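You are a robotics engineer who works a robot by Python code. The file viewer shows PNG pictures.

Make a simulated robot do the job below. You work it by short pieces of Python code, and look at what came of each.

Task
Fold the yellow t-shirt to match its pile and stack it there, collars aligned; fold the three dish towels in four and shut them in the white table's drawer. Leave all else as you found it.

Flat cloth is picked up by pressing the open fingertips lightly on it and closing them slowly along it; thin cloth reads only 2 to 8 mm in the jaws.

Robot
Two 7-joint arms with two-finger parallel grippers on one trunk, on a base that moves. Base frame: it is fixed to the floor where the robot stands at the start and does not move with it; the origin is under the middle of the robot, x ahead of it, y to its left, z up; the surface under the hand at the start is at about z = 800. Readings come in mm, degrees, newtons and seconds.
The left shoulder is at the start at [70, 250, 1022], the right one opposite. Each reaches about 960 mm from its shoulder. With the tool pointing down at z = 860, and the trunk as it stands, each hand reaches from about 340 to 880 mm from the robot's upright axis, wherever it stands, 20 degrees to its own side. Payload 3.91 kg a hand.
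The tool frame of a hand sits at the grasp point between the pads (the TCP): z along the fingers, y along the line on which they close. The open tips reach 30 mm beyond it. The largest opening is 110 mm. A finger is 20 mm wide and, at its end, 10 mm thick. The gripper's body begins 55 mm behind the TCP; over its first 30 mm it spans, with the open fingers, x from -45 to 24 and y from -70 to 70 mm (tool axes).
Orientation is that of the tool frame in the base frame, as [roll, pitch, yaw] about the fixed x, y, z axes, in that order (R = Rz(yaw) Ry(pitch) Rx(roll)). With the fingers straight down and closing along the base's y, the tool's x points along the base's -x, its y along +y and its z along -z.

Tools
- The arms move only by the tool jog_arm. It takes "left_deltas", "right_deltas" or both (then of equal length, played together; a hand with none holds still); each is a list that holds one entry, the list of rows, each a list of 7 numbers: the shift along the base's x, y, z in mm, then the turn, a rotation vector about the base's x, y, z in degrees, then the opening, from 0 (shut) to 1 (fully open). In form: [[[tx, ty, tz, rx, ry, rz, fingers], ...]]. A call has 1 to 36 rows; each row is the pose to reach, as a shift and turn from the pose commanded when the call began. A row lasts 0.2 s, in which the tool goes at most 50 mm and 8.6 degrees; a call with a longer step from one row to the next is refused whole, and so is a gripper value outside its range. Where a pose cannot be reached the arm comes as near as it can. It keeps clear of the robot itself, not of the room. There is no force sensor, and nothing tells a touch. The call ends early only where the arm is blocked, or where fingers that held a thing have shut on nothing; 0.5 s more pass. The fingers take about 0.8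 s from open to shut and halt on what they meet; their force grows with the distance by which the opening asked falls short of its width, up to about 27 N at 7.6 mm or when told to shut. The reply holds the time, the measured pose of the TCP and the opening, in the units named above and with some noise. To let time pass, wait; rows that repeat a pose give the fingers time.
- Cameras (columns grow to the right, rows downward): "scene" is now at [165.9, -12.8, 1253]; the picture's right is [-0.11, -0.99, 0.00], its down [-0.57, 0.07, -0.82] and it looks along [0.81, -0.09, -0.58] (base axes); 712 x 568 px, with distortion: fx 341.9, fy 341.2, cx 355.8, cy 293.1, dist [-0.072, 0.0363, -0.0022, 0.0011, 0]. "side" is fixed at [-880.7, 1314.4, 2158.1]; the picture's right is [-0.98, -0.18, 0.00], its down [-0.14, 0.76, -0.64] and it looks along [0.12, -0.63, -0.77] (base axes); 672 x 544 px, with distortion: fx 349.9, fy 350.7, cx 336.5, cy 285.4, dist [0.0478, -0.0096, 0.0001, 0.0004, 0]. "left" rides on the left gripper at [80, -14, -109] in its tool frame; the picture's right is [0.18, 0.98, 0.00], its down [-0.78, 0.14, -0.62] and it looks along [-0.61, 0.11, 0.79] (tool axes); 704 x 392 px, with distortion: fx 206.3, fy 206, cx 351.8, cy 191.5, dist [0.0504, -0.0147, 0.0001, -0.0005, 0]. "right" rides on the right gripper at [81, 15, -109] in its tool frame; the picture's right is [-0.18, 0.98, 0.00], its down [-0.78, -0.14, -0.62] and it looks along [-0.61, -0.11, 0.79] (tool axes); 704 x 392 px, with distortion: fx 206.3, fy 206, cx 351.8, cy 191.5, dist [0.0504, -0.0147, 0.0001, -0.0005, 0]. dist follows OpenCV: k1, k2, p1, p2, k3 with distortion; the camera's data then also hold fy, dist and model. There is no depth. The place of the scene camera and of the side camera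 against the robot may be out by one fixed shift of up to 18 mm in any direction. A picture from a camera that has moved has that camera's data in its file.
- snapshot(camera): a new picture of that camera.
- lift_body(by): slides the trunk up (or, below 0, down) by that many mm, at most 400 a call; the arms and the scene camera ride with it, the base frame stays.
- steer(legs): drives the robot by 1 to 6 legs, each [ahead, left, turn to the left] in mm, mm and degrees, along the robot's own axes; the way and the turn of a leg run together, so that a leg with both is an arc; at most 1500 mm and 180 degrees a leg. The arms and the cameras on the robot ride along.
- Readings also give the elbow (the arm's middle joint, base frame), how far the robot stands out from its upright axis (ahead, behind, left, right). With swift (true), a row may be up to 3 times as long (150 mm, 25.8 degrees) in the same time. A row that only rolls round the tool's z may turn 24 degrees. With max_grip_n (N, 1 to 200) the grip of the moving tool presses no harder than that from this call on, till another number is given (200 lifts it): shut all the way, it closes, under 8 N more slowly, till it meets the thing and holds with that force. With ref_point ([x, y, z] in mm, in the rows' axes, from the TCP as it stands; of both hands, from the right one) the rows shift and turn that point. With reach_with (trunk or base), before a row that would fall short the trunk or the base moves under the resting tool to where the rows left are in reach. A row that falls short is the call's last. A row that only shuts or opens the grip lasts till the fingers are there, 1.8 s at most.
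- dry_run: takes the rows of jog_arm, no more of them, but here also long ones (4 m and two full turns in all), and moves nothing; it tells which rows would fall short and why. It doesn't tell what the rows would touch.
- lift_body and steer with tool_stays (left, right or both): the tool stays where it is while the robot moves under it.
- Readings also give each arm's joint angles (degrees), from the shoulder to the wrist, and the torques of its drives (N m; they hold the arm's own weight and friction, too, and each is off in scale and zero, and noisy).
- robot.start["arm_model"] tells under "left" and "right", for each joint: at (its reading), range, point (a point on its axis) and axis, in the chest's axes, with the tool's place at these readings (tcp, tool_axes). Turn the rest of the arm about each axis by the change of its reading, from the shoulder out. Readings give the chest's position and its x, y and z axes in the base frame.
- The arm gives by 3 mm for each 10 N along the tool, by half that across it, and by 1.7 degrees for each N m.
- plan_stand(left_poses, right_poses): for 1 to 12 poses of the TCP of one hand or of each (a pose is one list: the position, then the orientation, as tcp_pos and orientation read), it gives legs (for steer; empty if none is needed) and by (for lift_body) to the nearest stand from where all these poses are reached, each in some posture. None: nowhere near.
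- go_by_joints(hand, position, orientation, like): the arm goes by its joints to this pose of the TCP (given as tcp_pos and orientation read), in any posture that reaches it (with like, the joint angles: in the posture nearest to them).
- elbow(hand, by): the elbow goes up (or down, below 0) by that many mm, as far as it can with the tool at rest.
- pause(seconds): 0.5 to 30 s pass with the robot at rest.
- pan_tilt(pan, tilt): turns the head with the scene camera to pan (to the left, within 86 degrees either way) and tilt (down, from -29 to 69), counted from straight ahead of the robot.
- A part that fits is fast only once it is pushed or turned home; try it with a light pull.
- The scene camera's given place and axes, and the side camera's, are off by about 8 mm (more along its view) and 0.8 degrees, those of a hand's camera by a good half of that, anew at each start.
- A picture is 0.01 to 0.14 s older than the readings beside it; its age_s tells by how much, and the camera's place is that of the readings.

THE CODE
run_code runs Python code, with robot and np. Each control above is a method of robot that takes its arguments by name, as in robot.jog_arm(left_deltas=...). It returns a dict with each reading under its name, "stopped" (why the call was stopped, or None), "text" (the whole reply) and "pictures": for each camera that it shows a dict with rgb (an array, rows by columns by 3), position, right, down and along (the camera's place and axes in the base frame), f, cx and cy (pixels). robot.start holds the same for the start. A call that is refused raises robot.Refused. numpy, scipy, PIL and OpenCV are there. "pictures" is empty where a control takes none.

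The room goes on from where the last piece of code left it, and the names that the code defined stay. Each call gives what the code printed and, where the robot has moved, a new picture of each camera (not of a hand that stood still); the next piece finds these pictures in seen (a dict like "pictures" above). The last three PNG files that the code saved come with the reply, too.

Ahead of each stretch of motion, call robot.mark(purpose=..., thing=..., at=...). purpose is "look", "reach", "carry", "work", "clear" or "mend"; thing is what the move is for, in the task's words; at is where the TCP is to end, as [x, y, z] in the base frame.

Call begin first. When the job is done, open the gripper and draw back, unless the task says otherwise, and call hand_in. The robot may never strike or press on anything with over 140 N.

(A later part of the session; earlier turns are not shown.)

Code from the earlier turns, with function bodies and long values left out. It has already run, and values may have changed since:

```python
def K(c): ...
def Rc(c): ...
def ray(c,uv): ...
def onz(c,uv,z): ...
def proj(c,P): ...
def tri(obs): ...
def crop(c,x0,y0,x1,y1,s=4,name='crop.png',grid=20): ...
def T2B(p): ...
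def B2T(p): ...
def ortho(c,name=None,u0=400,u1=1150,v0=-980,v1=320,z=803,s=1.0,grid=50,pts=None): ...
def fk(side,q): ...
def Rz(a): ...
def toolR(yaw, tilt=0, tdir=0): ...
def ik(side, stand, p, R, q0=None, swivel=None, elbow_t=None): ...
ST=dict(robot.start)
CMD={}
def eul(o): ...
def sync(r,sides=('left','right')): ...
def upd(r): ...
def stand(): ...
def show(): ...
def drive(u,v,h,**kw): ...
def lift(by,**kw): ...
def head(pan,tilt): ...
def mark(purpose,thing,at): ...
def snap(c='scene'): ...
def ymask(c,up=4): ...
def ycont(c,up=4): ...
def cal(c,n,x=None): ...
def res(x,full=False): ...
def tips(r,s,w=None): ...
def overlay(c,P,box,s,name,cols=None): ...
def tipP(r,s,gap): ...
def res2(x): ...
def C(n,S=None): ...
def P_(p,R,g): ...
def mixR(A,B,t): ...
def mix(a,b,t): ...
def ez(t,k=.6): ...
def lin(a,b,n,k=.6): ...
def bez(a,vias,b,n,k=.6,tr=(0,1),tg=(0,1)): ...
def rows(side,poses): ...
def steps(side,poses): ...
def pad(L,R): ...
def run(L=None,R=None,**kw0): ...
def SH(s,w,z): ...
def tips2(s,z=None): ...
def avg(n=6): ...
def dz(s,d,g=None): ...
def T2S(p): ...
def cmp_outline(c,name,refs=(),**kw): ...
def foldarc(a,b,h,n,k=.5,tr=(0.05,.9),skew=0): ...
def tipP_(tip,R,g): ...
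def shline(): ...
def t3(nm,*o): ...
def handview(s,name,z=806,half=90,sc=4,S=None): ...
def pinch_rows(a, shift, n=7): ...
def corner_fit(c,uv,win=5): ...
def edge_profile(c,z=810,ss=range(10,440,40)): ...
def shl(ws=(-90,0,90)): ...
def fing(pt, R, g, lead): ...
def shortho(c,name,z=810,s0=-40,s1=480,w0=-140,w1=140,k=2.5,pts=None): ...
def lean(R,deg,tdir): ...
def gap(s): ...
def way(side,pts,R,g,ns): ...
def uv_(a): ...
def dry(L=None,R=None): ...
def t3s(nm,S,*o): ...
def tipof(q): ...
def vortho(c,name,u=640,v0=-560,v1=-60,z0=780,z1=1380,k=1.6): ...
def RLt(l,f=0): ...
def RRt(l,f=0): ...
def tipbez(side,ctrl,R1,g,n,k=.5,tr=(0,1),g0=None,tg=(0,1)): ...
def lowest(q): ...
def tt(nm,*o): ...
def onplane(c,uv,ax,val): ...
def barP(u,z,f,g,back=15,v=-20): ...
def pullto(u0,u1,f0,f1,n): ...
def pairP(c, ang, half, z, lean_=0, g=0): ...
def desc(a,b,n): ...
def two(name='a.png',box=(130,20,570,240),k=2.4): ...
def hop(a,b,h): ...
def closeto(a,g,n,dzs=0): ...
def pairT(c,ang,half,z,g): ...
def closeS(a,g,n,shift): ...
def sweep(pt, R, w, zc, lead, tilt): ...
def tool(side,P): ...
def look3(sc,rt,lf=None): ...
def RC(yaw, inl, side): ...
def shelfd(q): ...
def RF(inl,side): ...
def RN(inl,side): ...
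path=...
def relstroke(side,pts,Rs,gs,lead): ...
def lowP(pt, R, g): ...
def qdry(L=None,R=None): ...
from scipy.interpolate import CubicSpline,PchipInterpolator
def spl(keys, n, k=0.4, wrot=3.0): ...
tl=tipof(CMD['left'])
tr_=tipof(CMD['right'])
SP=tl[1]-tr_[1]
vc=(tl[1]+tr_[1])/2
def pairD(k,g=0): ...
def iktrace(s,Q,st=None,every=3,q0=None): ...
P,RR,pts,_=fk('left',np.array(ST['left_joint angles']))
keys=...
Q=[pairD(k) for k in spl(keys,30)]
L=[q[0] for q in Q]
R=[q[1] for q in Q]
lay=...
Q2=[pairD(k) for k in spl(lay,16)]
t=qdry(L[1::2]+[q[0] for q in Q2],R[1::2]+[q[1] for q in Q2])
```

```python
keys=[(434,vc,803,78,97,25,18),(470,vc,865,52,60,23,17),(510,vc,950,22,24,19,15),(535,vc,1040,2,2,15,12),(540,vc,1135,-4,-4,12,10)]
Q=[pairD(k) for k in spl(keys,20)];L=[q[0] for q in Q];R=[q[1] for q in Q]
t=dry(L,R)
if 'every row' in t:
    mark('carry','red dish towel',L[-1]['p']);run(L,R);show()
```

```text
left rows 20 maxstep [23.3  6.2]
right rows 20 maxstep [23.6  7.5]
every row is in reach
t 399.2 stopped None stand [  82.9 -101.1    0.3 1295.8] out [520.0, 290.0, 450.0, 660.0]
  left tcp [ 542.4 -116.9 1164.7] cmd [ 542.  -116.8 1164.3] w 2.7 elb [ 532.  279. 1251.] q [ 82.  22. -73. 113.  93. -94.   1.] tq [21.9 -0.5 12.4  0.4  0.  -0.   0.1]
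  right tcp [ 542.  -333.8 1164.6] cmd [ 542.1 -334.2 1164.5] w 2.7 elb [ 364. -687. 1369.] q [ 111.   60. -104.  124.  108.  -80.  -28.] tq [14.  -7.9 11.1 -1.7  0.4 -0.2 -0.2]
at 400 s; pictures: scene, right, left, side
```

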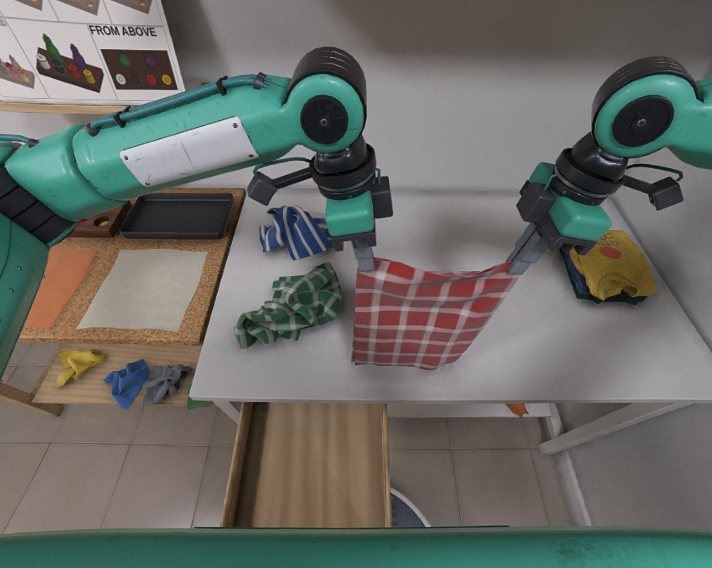

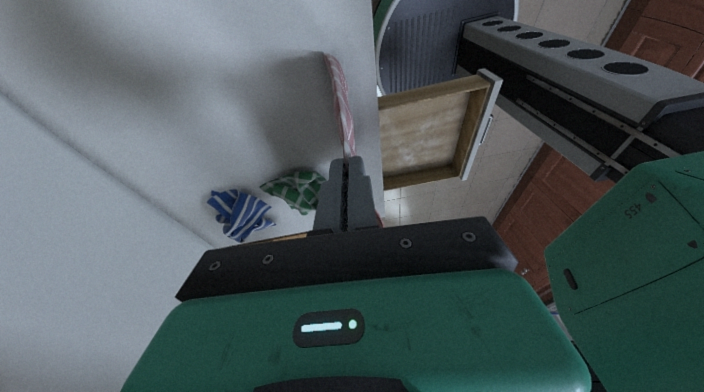

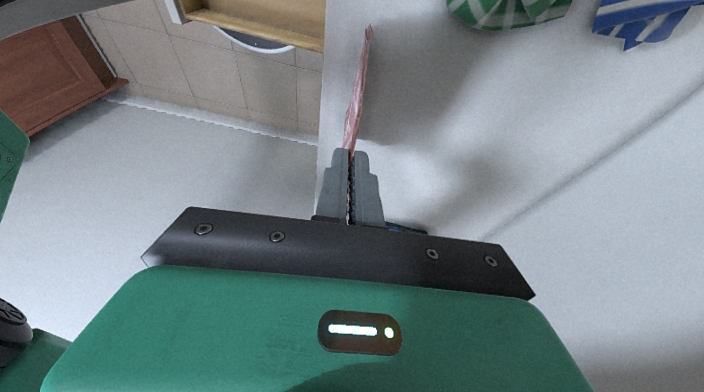

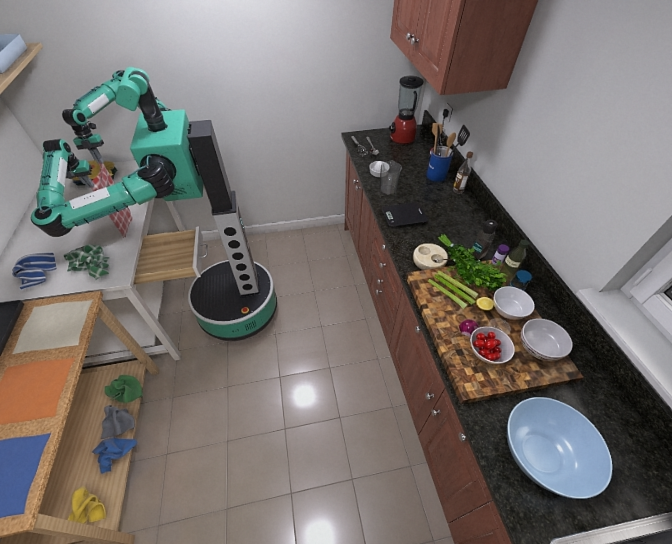

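```python
mark('carry','red dish towel',CMD['left']['p']+[-100,87,0])
drive(-17,-14,0);show()
S={n:snap(n) for n in('scene',)}
print(tipof(CMD['left']),tipof(CMD['right']))
ortho(C('scene',S),'a.png',u0=100,u1=520,v0=-260,v1=220,z=765,s=2)
```

```text
t 402.6 stopped None stand [ -17.6  -14.4   -0.3 1295.8] out [520.0, 290.0, 450.0, 660.0]
  left tcp [ 442.1  -33.6 1163.6] cmd [ 442.1  -33.6 1163.6] w 2.7 elb [ 434.  364. 1250.] q [ 82.  22. -73. 113.  93. -94.   1.] tq [22.  -1.  12.2 -0.   0.  -0.1  0.1]
  right tcp [ 441.6 -250.7 1164.1] cmd [ 441.6 -250.7 1164.1] w 2.7 elb [ 262. -602. 1368.] q [ 111.   60. -104.  124.  108.  -80.  -28.] tq [14.1 -7.8 10.6 -2.2  0.4 -0.2 -0.2]
[ 440.   -39.8 1134.3] [ 439.6 -245.4 1134.6]
at 404 s; pictures: scene, right, left, side, a.png
```

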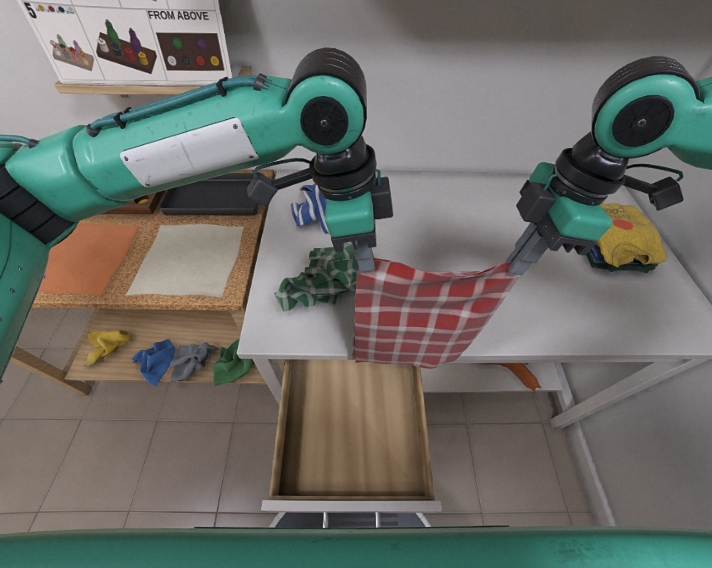

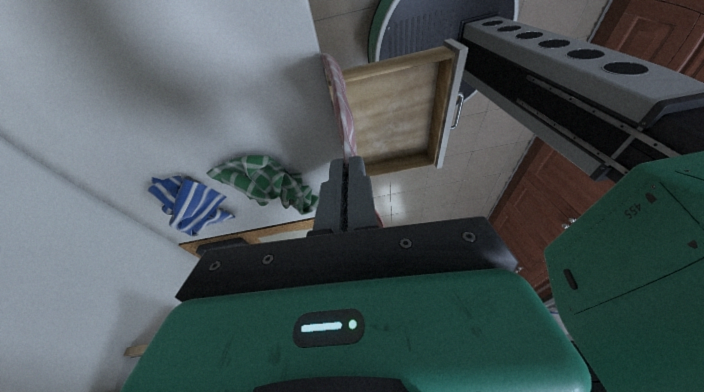

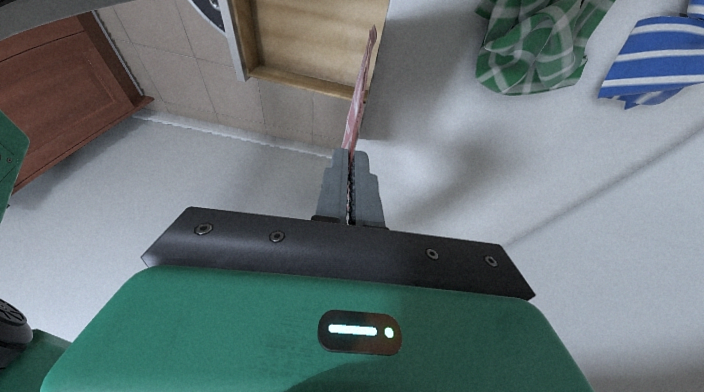

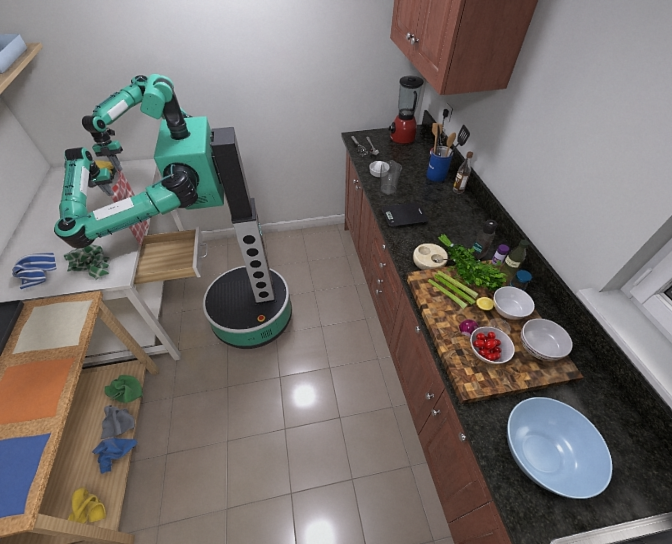

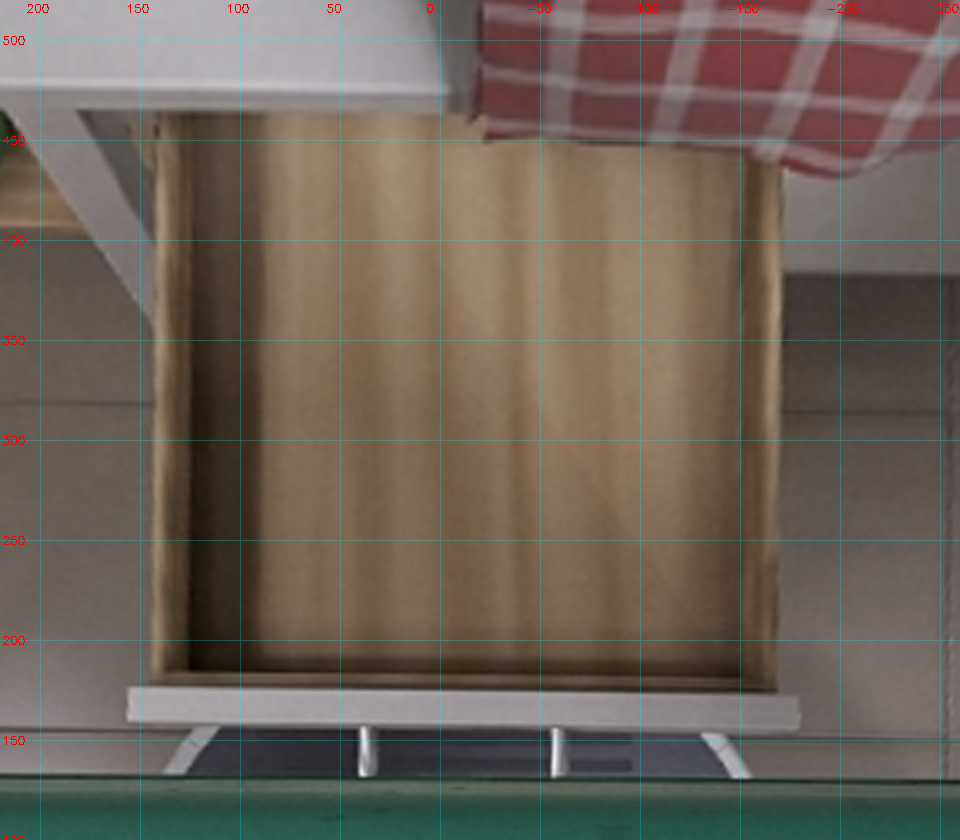

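```python
SP=208.5
v0=(tipof(CMD['left'])[1]+tipof(CMD['right'])[1])/2
keys=[(440,v0,1134,-4,-4,12,10),(428,-60,1120,-6,-4,12,10),(420,-19,1075,-8,-4,12,10),(408,-17,1043,-8,-4,12,10),(384,-17,1016,-8,-5,12,10),(310,-17,938,-8,-6,12,10),(232,-17,856,-8,-8,12,10)]
Q=[pairD(k) for k in spl(keys,22,.5)];L=[q[0] for q in Q];R=[q[1] for q in Q]
t=dry(L,R)
if 'every row' in t:
    mark('carry','red dish towel',L[-1]['p']);run(L,R);show()
    S={n:snap(n) for n in('scene','left','right')}
    ortho(C('scene',S),'a.png',u0=100,u1=520,v0=-260,v1=220,z=704,s=2)
```

```text
left rows 22 maxstep [25.2  0.9]
right rows 22 maxstep [25.   0.8]
every row is in reach
t 411.3 stopped None stand [ -17.4  -14.5   -0.3 1294.7] out [480.0, 290.0, 590.0, 550.0]
  left tcp [235.6  93.6 885.1] cmd [236.1  93.5 885.1] w 2.7 elb [ 266.  504. 1086.] q [ 45.  46. -94. 138.  49. -77.   4.] tq [11.6  4.3  7.8  6.6 -0.  -0.   0.1]
  right tcp [ 236.4 -125.8  885.9] cmd [ 236.1 -126.5  885.3] w 2.7 elb [ 377. -486. 1198.] q [  75.   36. -125.  137.   52.  -60.   21.] tq [14.4  0.8  6.4  8.7  0.3 -0.1 -0.2]
at 412 s; pictures: scene, right, left, side, a.png
```

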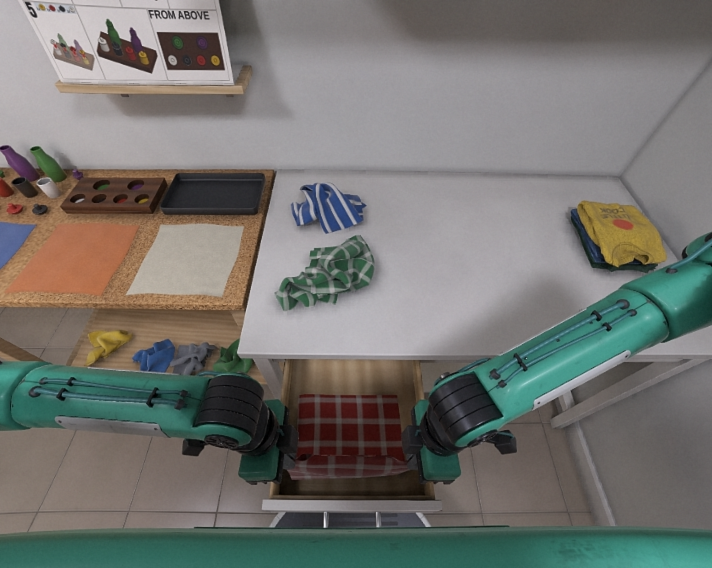

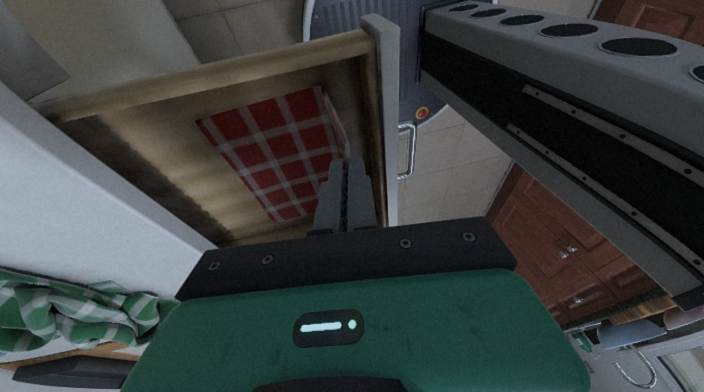

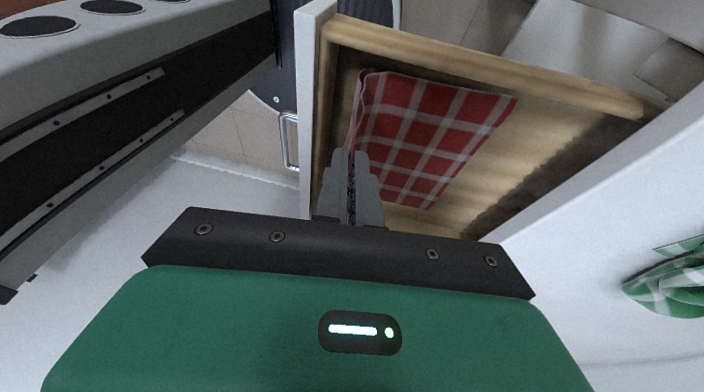

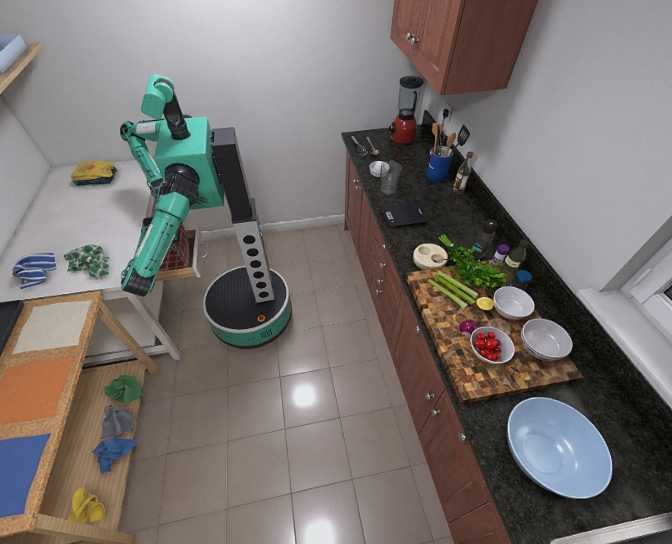

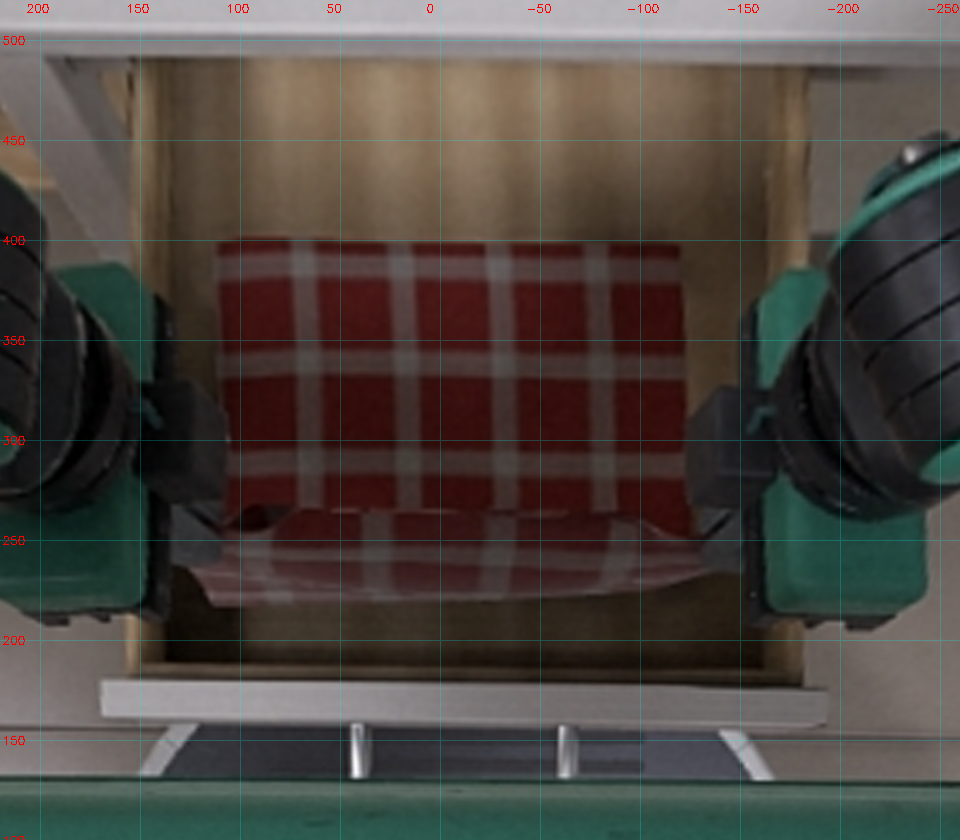

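```python
crop(S['scene'],280,380,420,490,8,'a.png',10);crop(S['left'],330,50,540,220,5,'b.png',20);crop(S['right'],180,70,380,230,5,'c.png',20)
```

```text
at 412 s; pictures: a.png, b.png, c.png
```

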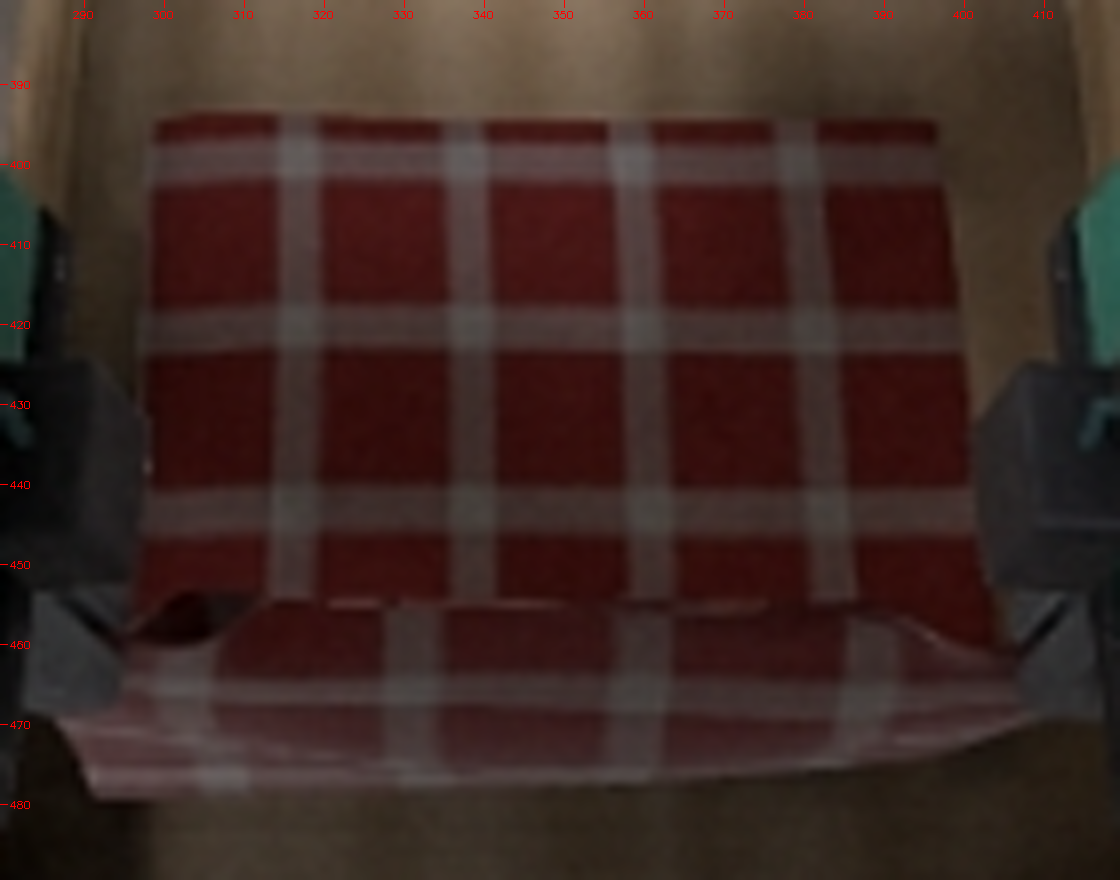

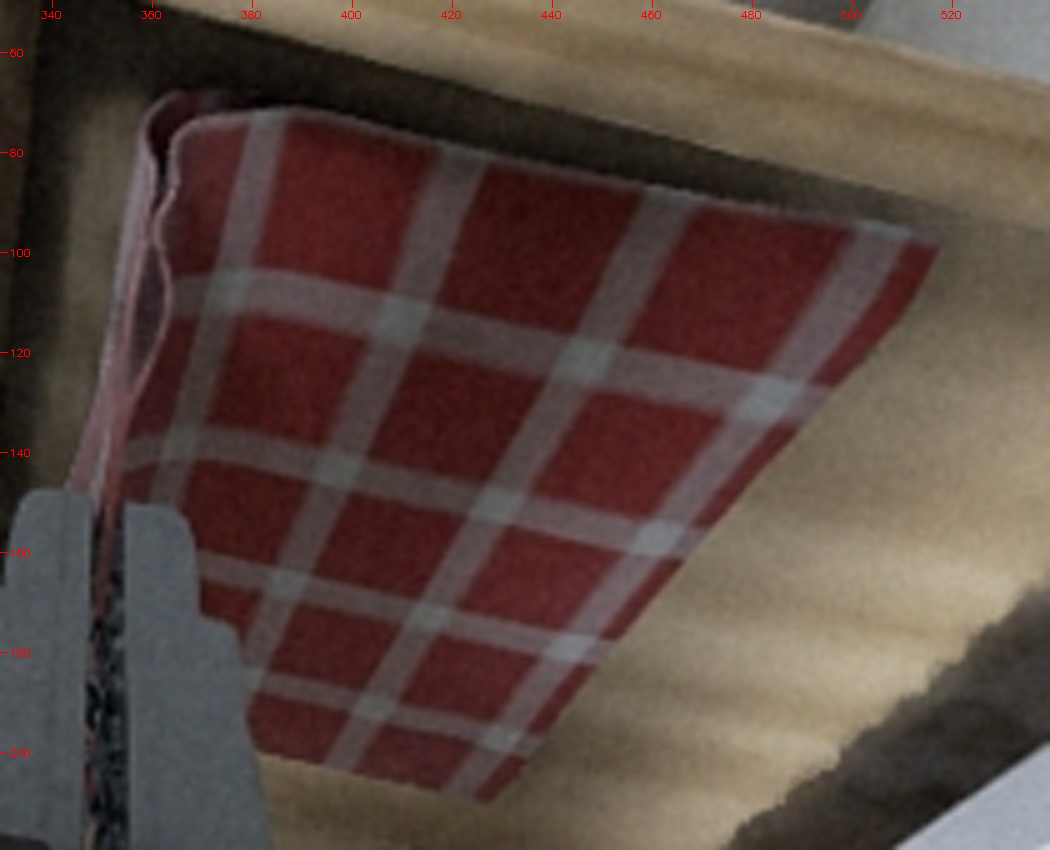

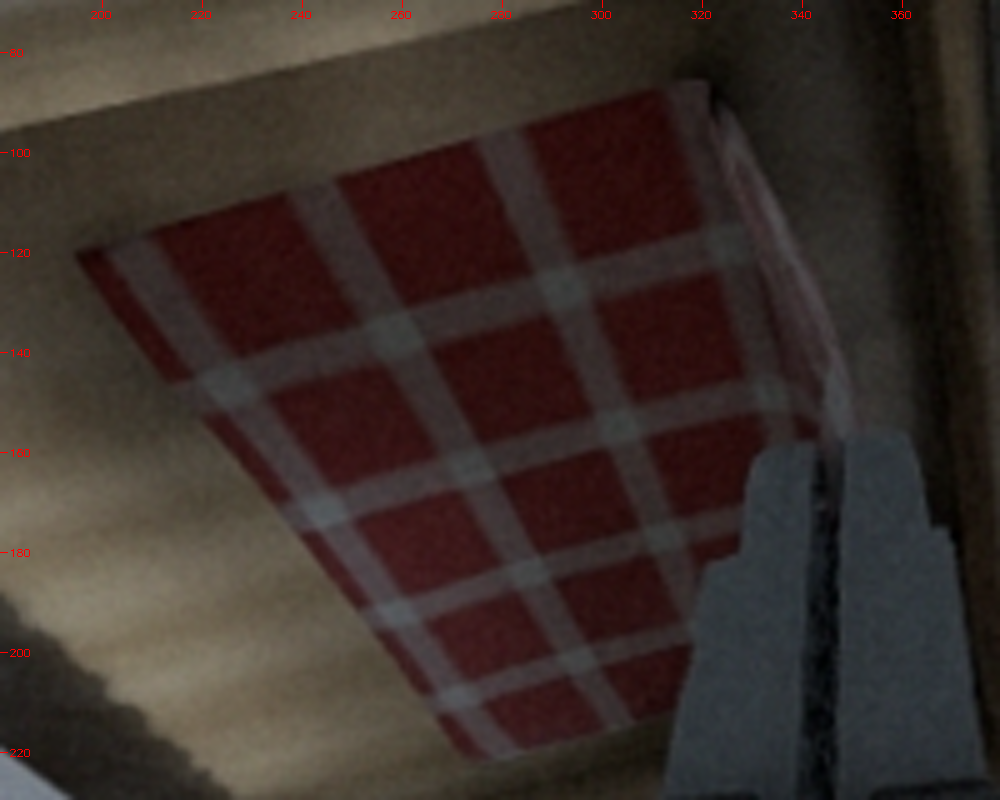

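```python
t3s('L corner sl',S,('scene',(299,394.2)),('left',(517.5,98)))
t3s('L corner lr',S,('right',(275,221.5)),('left',(517.5,98)))
t3s('R corner sr',S,('scene',(396.5,394.8)),('right',(194.8,120.5)))
t3s('R corner lr',S,('left',(427.5,209.5)),('right',(194.8,120.5)))
t3s('x11',S,('scene',(317,399.8)),('left',(483.5,129.5)),('right',(270.5,209)))
t3s('x11 lr',S,('left',(483.5,129.5)),('right',(270.5,209)))
t3s('x14 lr',S,('left',(430,197.5)),('right',(225.3,146.7)))
t3s('x32 lr',S,('left',(396.5,143)),('right',(312,177)))
t3s('x32 sl',S,('left',(396.5,143)),('scene',(338.5,443)))
cl=C('left',S);cr=C('right',S)
for z in(700,705,710): print(z,onplane(cl,(517.5,98),2,z).round(1),onplane(cr,(194.8,120.5),2,z).round(1),onplane(cl,(376,108),2,z).round(1),onplane(cr,(325,119),2,z).round(1))
```

```text
L corner sl [398.3 110.5 710.4] [0.2 0.7]
L corner lr [410.3 106.3 699.3] [2.  3.6]
R corner sr [ 405.2 -124.4  698.5] [2.8 6.6]
R corner lr [ 409.4 -128.3  702.6] [0. 0.]
x11 [394.3  64.3 703.7] [3.7 0.9 4.4]
x11 lr [398.9  61.9 703. ] [2.8 1.9]
x14 lr [394.9 -87.  707.1] [0.4 0.5]
x32 lr [297.3   8.4 702.9] [2.2 1.9]
x32 sl [289.7  15.8 712.4] [1.4 1. ]
700 [405.3 107.3 700. ] [ 411.1 -127.3  700. ] [248.3  53.  700. ] [249.3 -88.3 700. ]
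705 [402.2 108.9 705. ] [ 407.9 -129.2  705. ] [248.1  55.6 705. ] [249.  -90.8 705. ]
710 [399.2 110.6 710. ] [ 404.8 -131.   710. ] [247.9  58.2 710. ] [248.6 -93.3 710. ]
at 412 s; pictures: none, as the robot has not moved
```

```python
SP=207.5
keys=[(232,-17,856,-8,-8,12,10),(280,-14,842,-14,-14,12,10),(330,-11,803,-12,-12,11,10),(366,-9,757,0,0,10,9),(383,-9,719,10,10,8,8)]
Q=[pairD(k) for k in spl(keys,13,.6)];L=[q[0] for q in Q];R=[q[1] for q in Q]
for i,q in enumerate(R): q['p']=q['p']+np.array([3,0,0])*(i+1)/len(R)
t=dry(L,R)
if 'every row' in t:
    mark('work','red dish towel',L[-1]['p']);run(L,R);show()
    A=two('a.png',(200,40,500,240),3)
```

```text
left rows 13 maxstep [23.5  4.7]
right rows 13 maxstep [23.7  4.7]
every row is in reach
t 414.7 stopped None stand [ -17.4  -14.5   -0.3 1296.5] out [470.0, 290.0, 560.0, 510.0]
  left tcp [377.1  98.4 749.6] cmd [377.8  98.9 748.3] w 2.7 elb [ 275.  470. 1057.] q [ 42.  39. -95. 111.  32. -64.  -6.] tq [14.2  4.5  8.3  5.6 -0.2 -0.2  0. ]
  right tcp [ 380.3 -116.8  749.7] cmd [ 380.8 -116.9  748.3] w 2.7 elb [ 377. -450. 1142.] q [  66.   30. -125.  110.   34.  -53.   16.] tq [15.5  1.2  8.   6.   0.  -0.4 -0.2]
at 415 s; pictures: scene, right, left, side, a.png
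```

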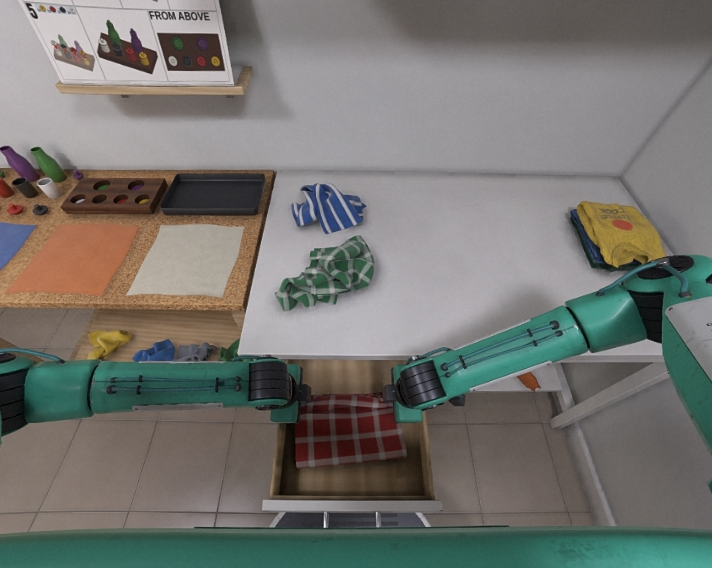

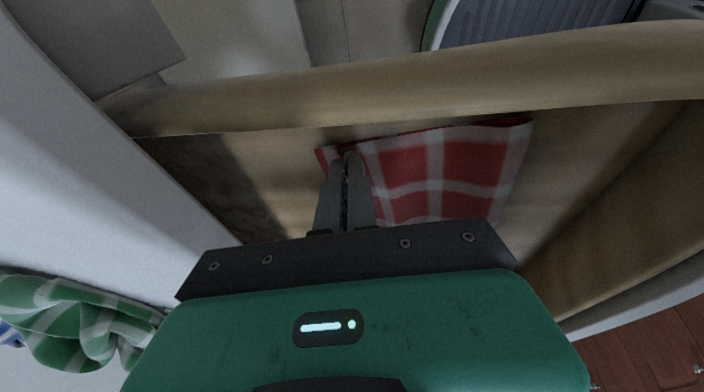

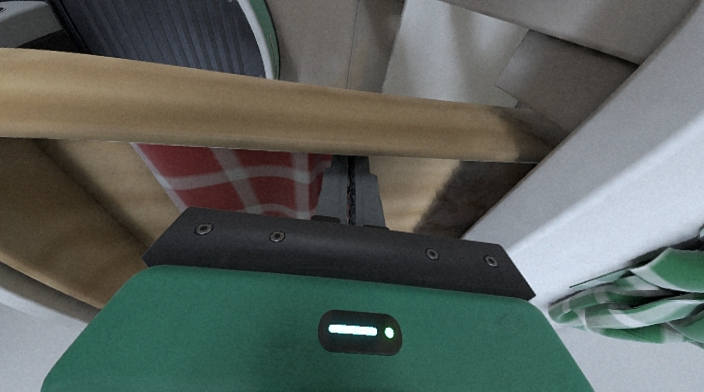

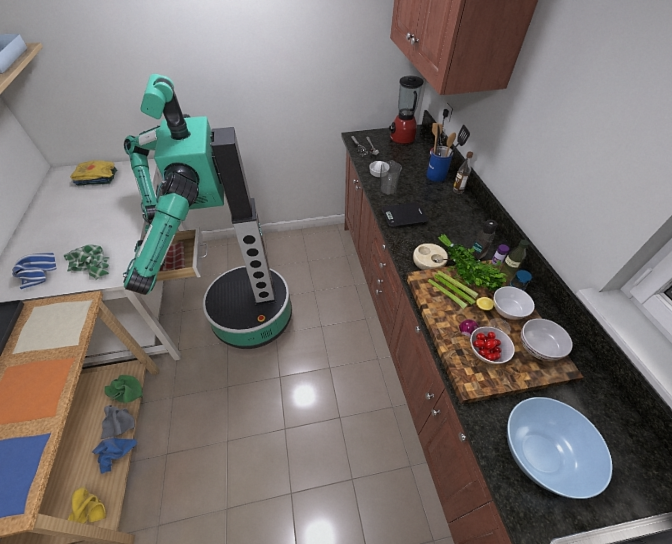

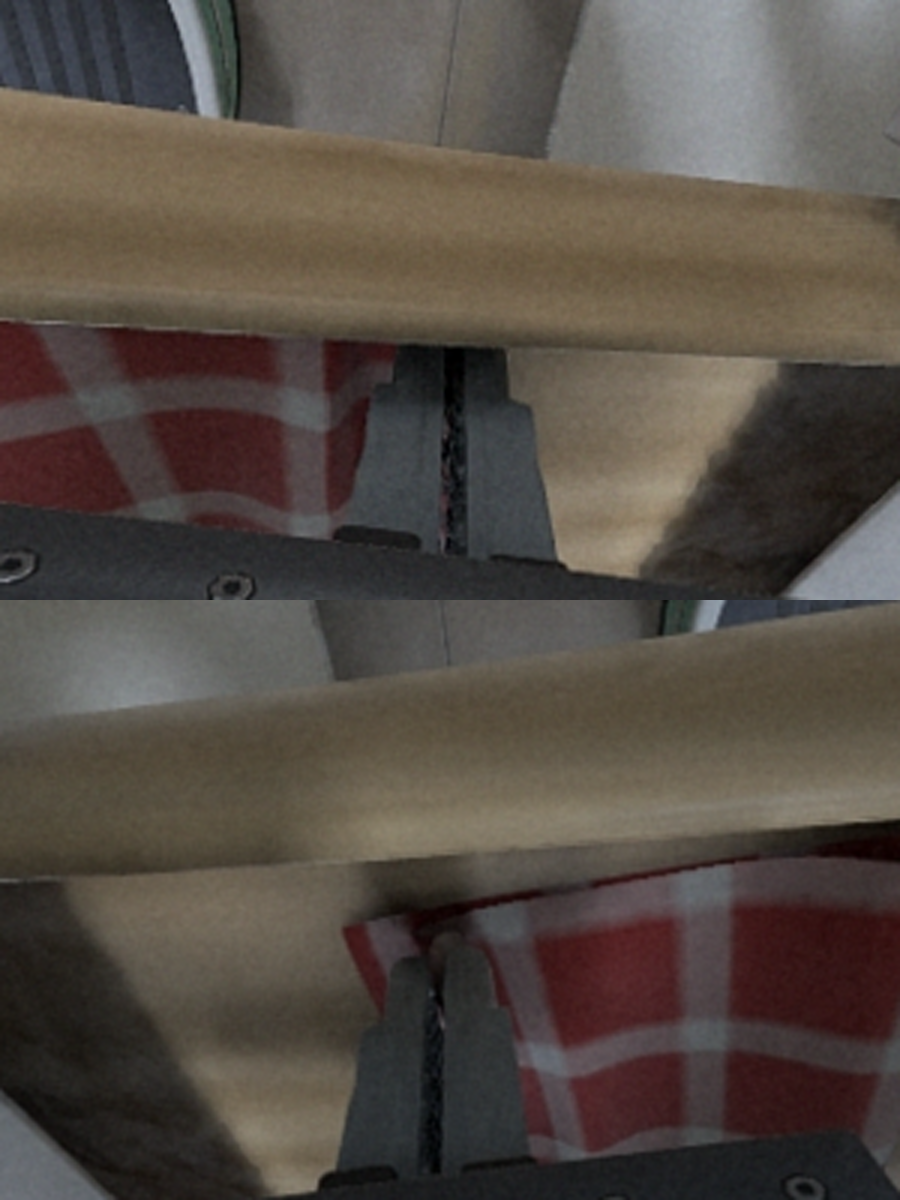

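```python
S={n:snap(n) for n in('scene','left','right')}
ortho(C('scene',S),'a.png',u0=160,u1=480,v0=-200,v1=180,z=708,s=2.8)
```

```text
at 415 s; pictures: a.png
```

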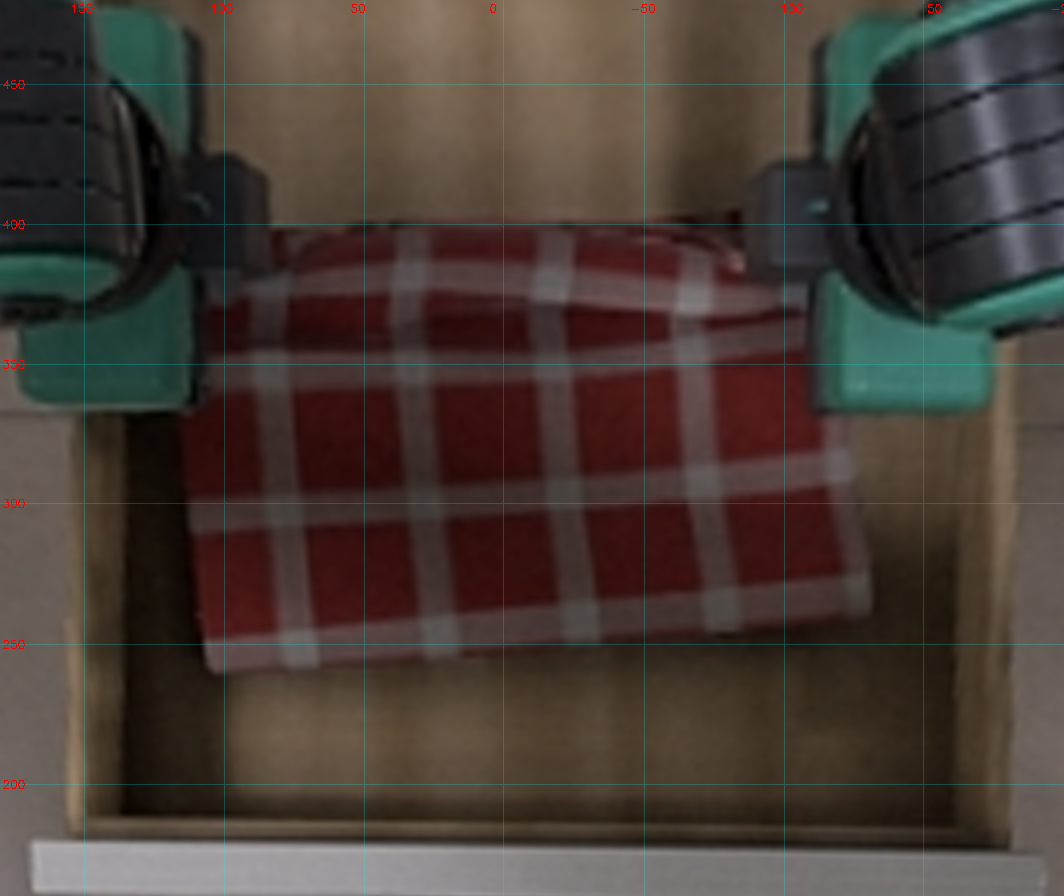

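```python
def relD(u0,z0,vL,vR,zs,du=0):
    us=[0,2,9,19,28,30,20];zz=[z0+1,z0+1,zs+2,zs,zs,zs+10,zs+50];fs=[12,15,18,20,20,20,16];gs=[.1,.18,.2,.2,.2,.2,.22]
    L=[fing(np.array((u0+a,vL,z)),RLt(l,f),g,(1,0,0)) for a,z,f,g,l in zip(us,zz,fs,gs,[7,5,3,3,3,3,3])]
    R=[fing(np.array((u0+du+a,vR,z)),RRt(l,f),g,(1,0,0)) for a,z,f,g,l in zip(us,zz,fs,gs,[7,6,5,5,5,5,5])]
    return L,R
def bodypts(q):
    return q['p']+np.array([[x,y,z] for x in(-45,24) for y in(-70,-35,0,35,70) for z in(-55,-85)])@q['R'].T
def boxd(P,lo,hi):
    d=np.maximum(np.maximum(np.array(lo)-P,P-np.array(hi)),0);return np.linalg.norm(d,axis=1).min()
def clr(Q,uf=184):
    P=np.vstack([bodypts(q) for q in Q])
    return dict(table=round(boxd(P,(453,-930,777),(1110,235,803)),1),lw=round(boxd(P,(uf,132,690),(700,143,765)),1),rw=round(boxd(P,(uf,-176,690),(700,-163,765)),1),front=round(boxd(P,(uf-28,-185,690),(uf,157,774)),1))
L,R=relD(382,719,94.5,-112.5,718,3)
print(clr(L),clr(R),[round(lowest(q),1) for q in L])
t=dry(L,R)
```

```text
{'table': np.float64(18.7), 'lw': np.float64(14.6), 'rw': np.float64(217.5), 'front': np.float64(118.0)} {'table': np.float64(16.6), 'lw': np.float64(207.7), 'rw': np.float64(21.8), 'front': np.float64(121.0)} [np.float64(716.7), np.float64(716.6), np.float64(716.4), np.float64(714.1), np.float64(714.1), np.float64(724.1), np.float64(764.7)]
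left rows 7 maxstep [40.8  4. ]
right rows 7 maxstep [40.8  4. ]
every row is in reach
at 415 s; pictures: scene, side
```

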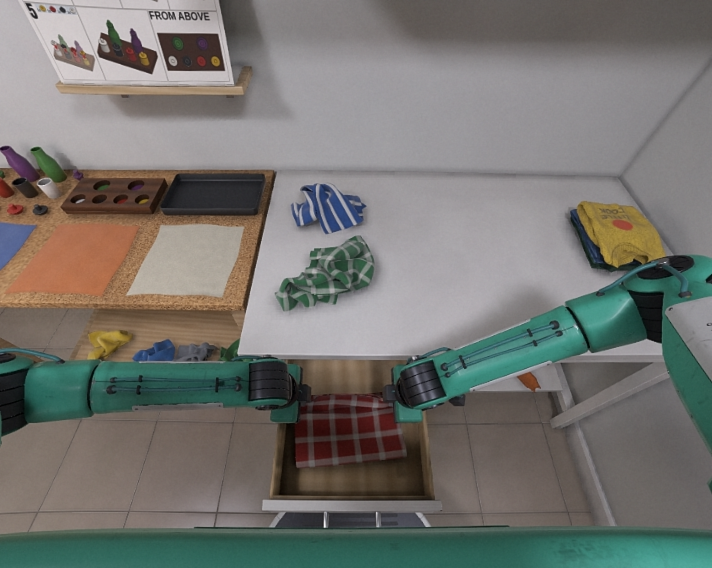

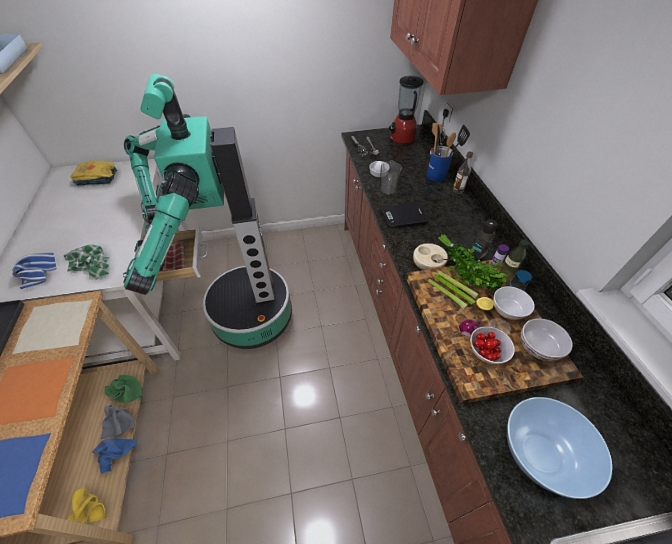

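```python
L+=[P_(L[-1]['p']+[-2,0,45],RLt(5,12),.25),P_(L[-1]['p']+[0,3,85],RLt(6,8),.28),P_(L[-1]['p']+[4,6,105],RLt(6,6),.3)]
R+=[P_(R[-1]['p']+[-2,-5,45],RRt(7,12),.25),P_(R[-1]['p']+[0,-20,85],RRt(9,8),.28),P_(R[-1]['p']+[4,-35,105],RRt(10,6),.3)]
t=dry(L,R)
if 'every row' in t:
    mark('clear','red dish towel',L[-1]['p']);run(L,R);show()
    S={n:snap(n) for n in('scene','left','right')}
    ortho(C('scene',S),'a.png',u0=160,u1=480,v0=-200,v1=180,z=708,s=2.8)
    A=two('b.png',(130,20,570,240),2.4)
```

```text
left rows 10 maxstep [45.   4.5]
right rows 10 maxstep [45.3  4.5]
every row is in reach
t 417.3 stopped None stand [ -17.4  -14.5   -0.3 1296.3] out [480.0, 290.0, 570.0, 580.0]
  left tcp [408.9 102.8 906. ] cmd [409.4 102.1 905.1] w 33.5 elb [ 315.  485. 1120.] q [ 55.  42. -86. 124.  52. -81.  -8.] tq [16.4  2.6 10.1  4.6 -0.4 -0.   0.1]
  right tcp [ 412.6 -149.6  905.9] cmd [ 412.4 -150.1  905.1] w 33.5 elb [ 370. -513. 1261.] q [  85.   40. -121.  124.   59.  -55.    3.] tq [16.1 -0.2  9.1  4.9  0.  -0.2 -0.2]
at 417 s; pictures: scene, right, left, side, a.png, b.png
```

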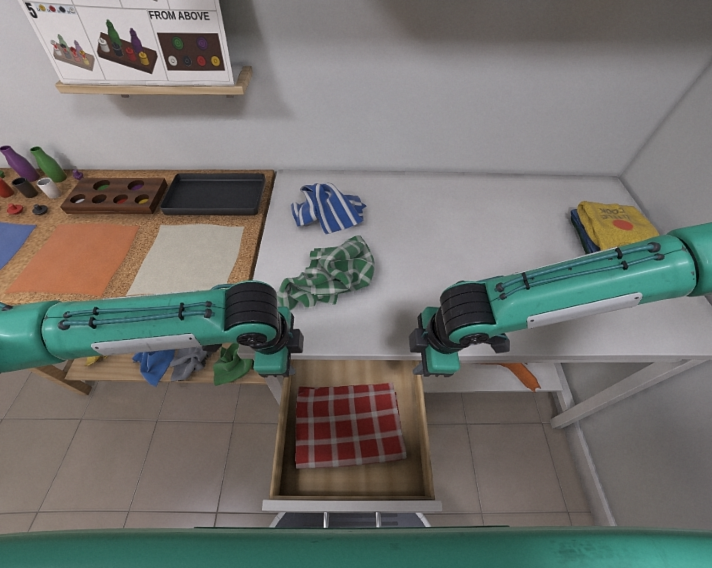

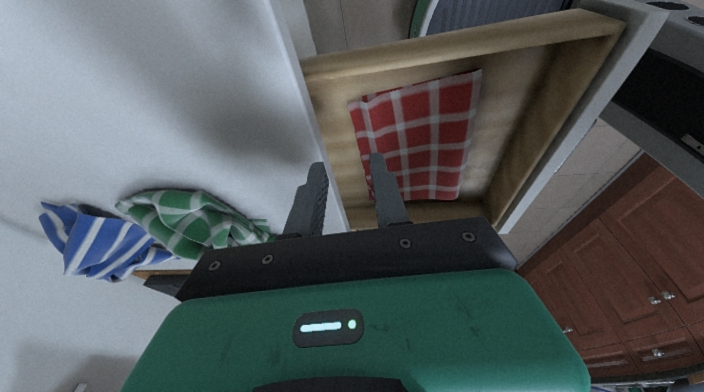

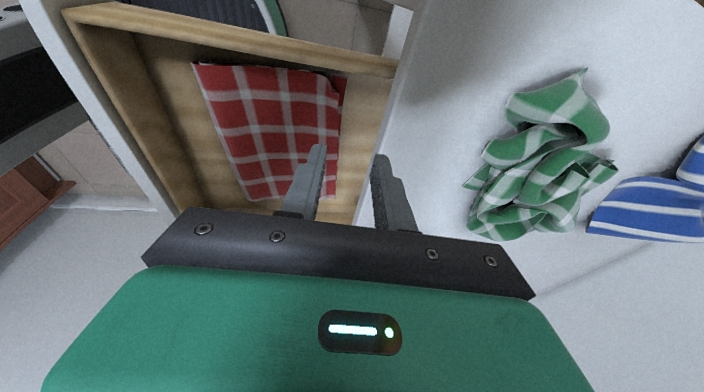

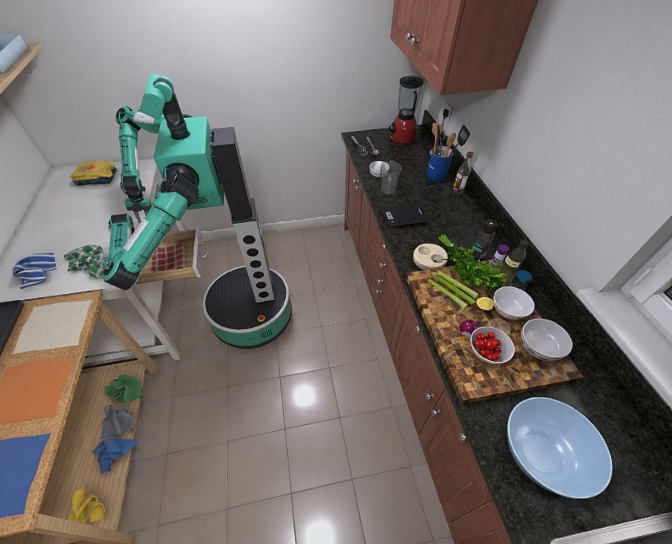

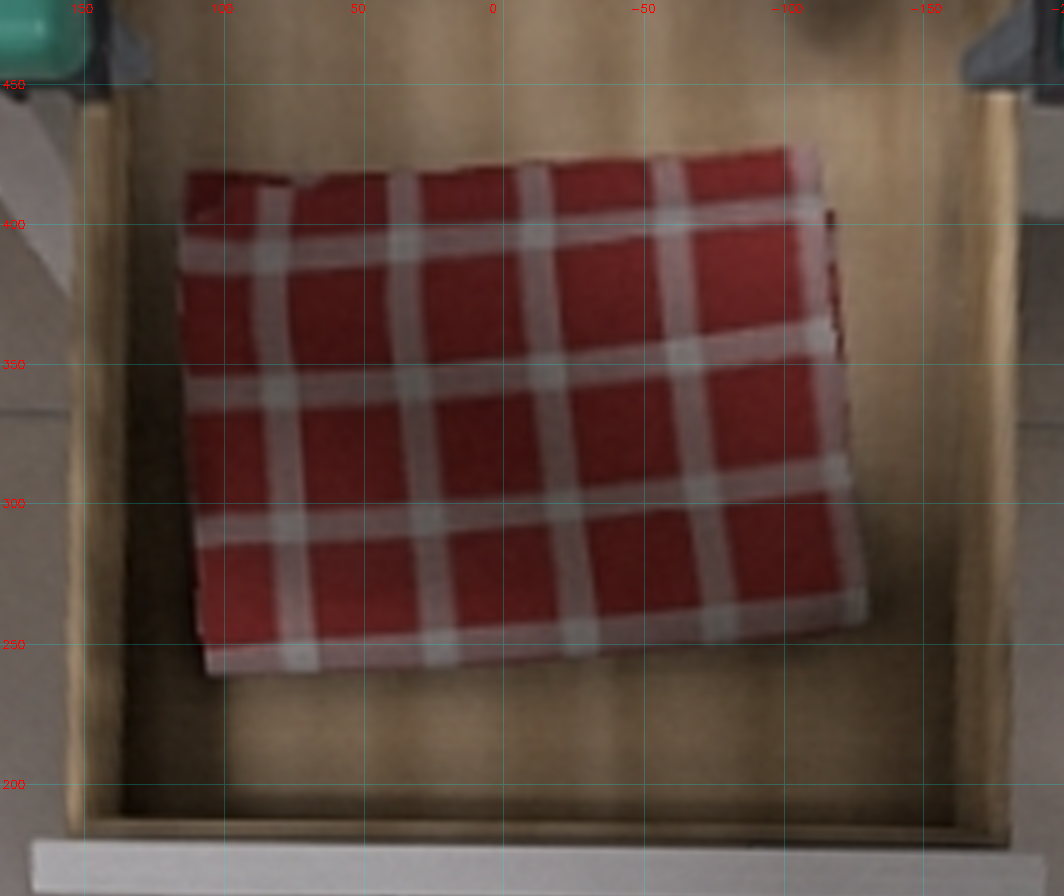

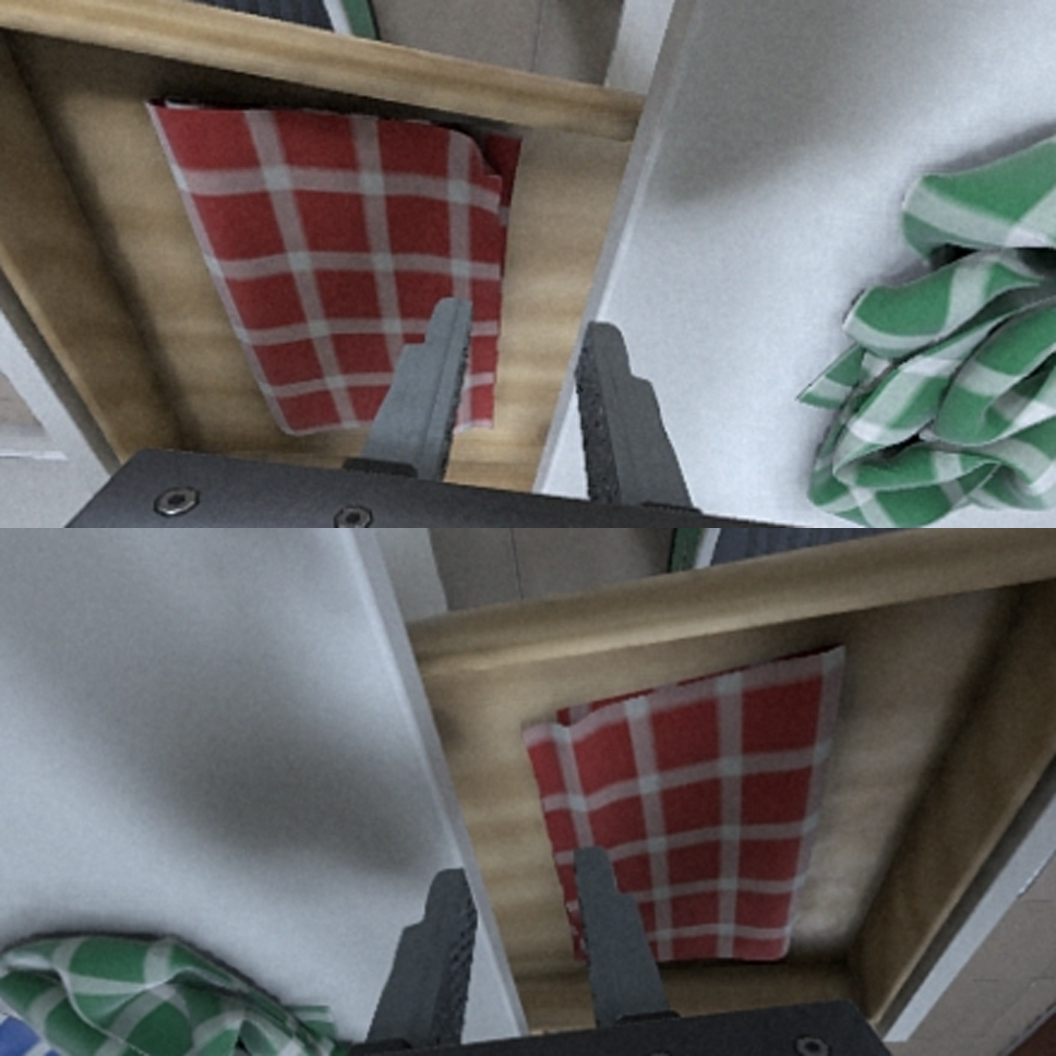

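```python
crop(S['scene'],265,175,395,320,8,'a.png',10);crop(S['left'],450,55,640,250,6,'b.png',20);crop(S['right'],30,175,290,290,4,'c.png',20)
```

```text
at 417 s; pictures: a.png, b.png, c.png
```

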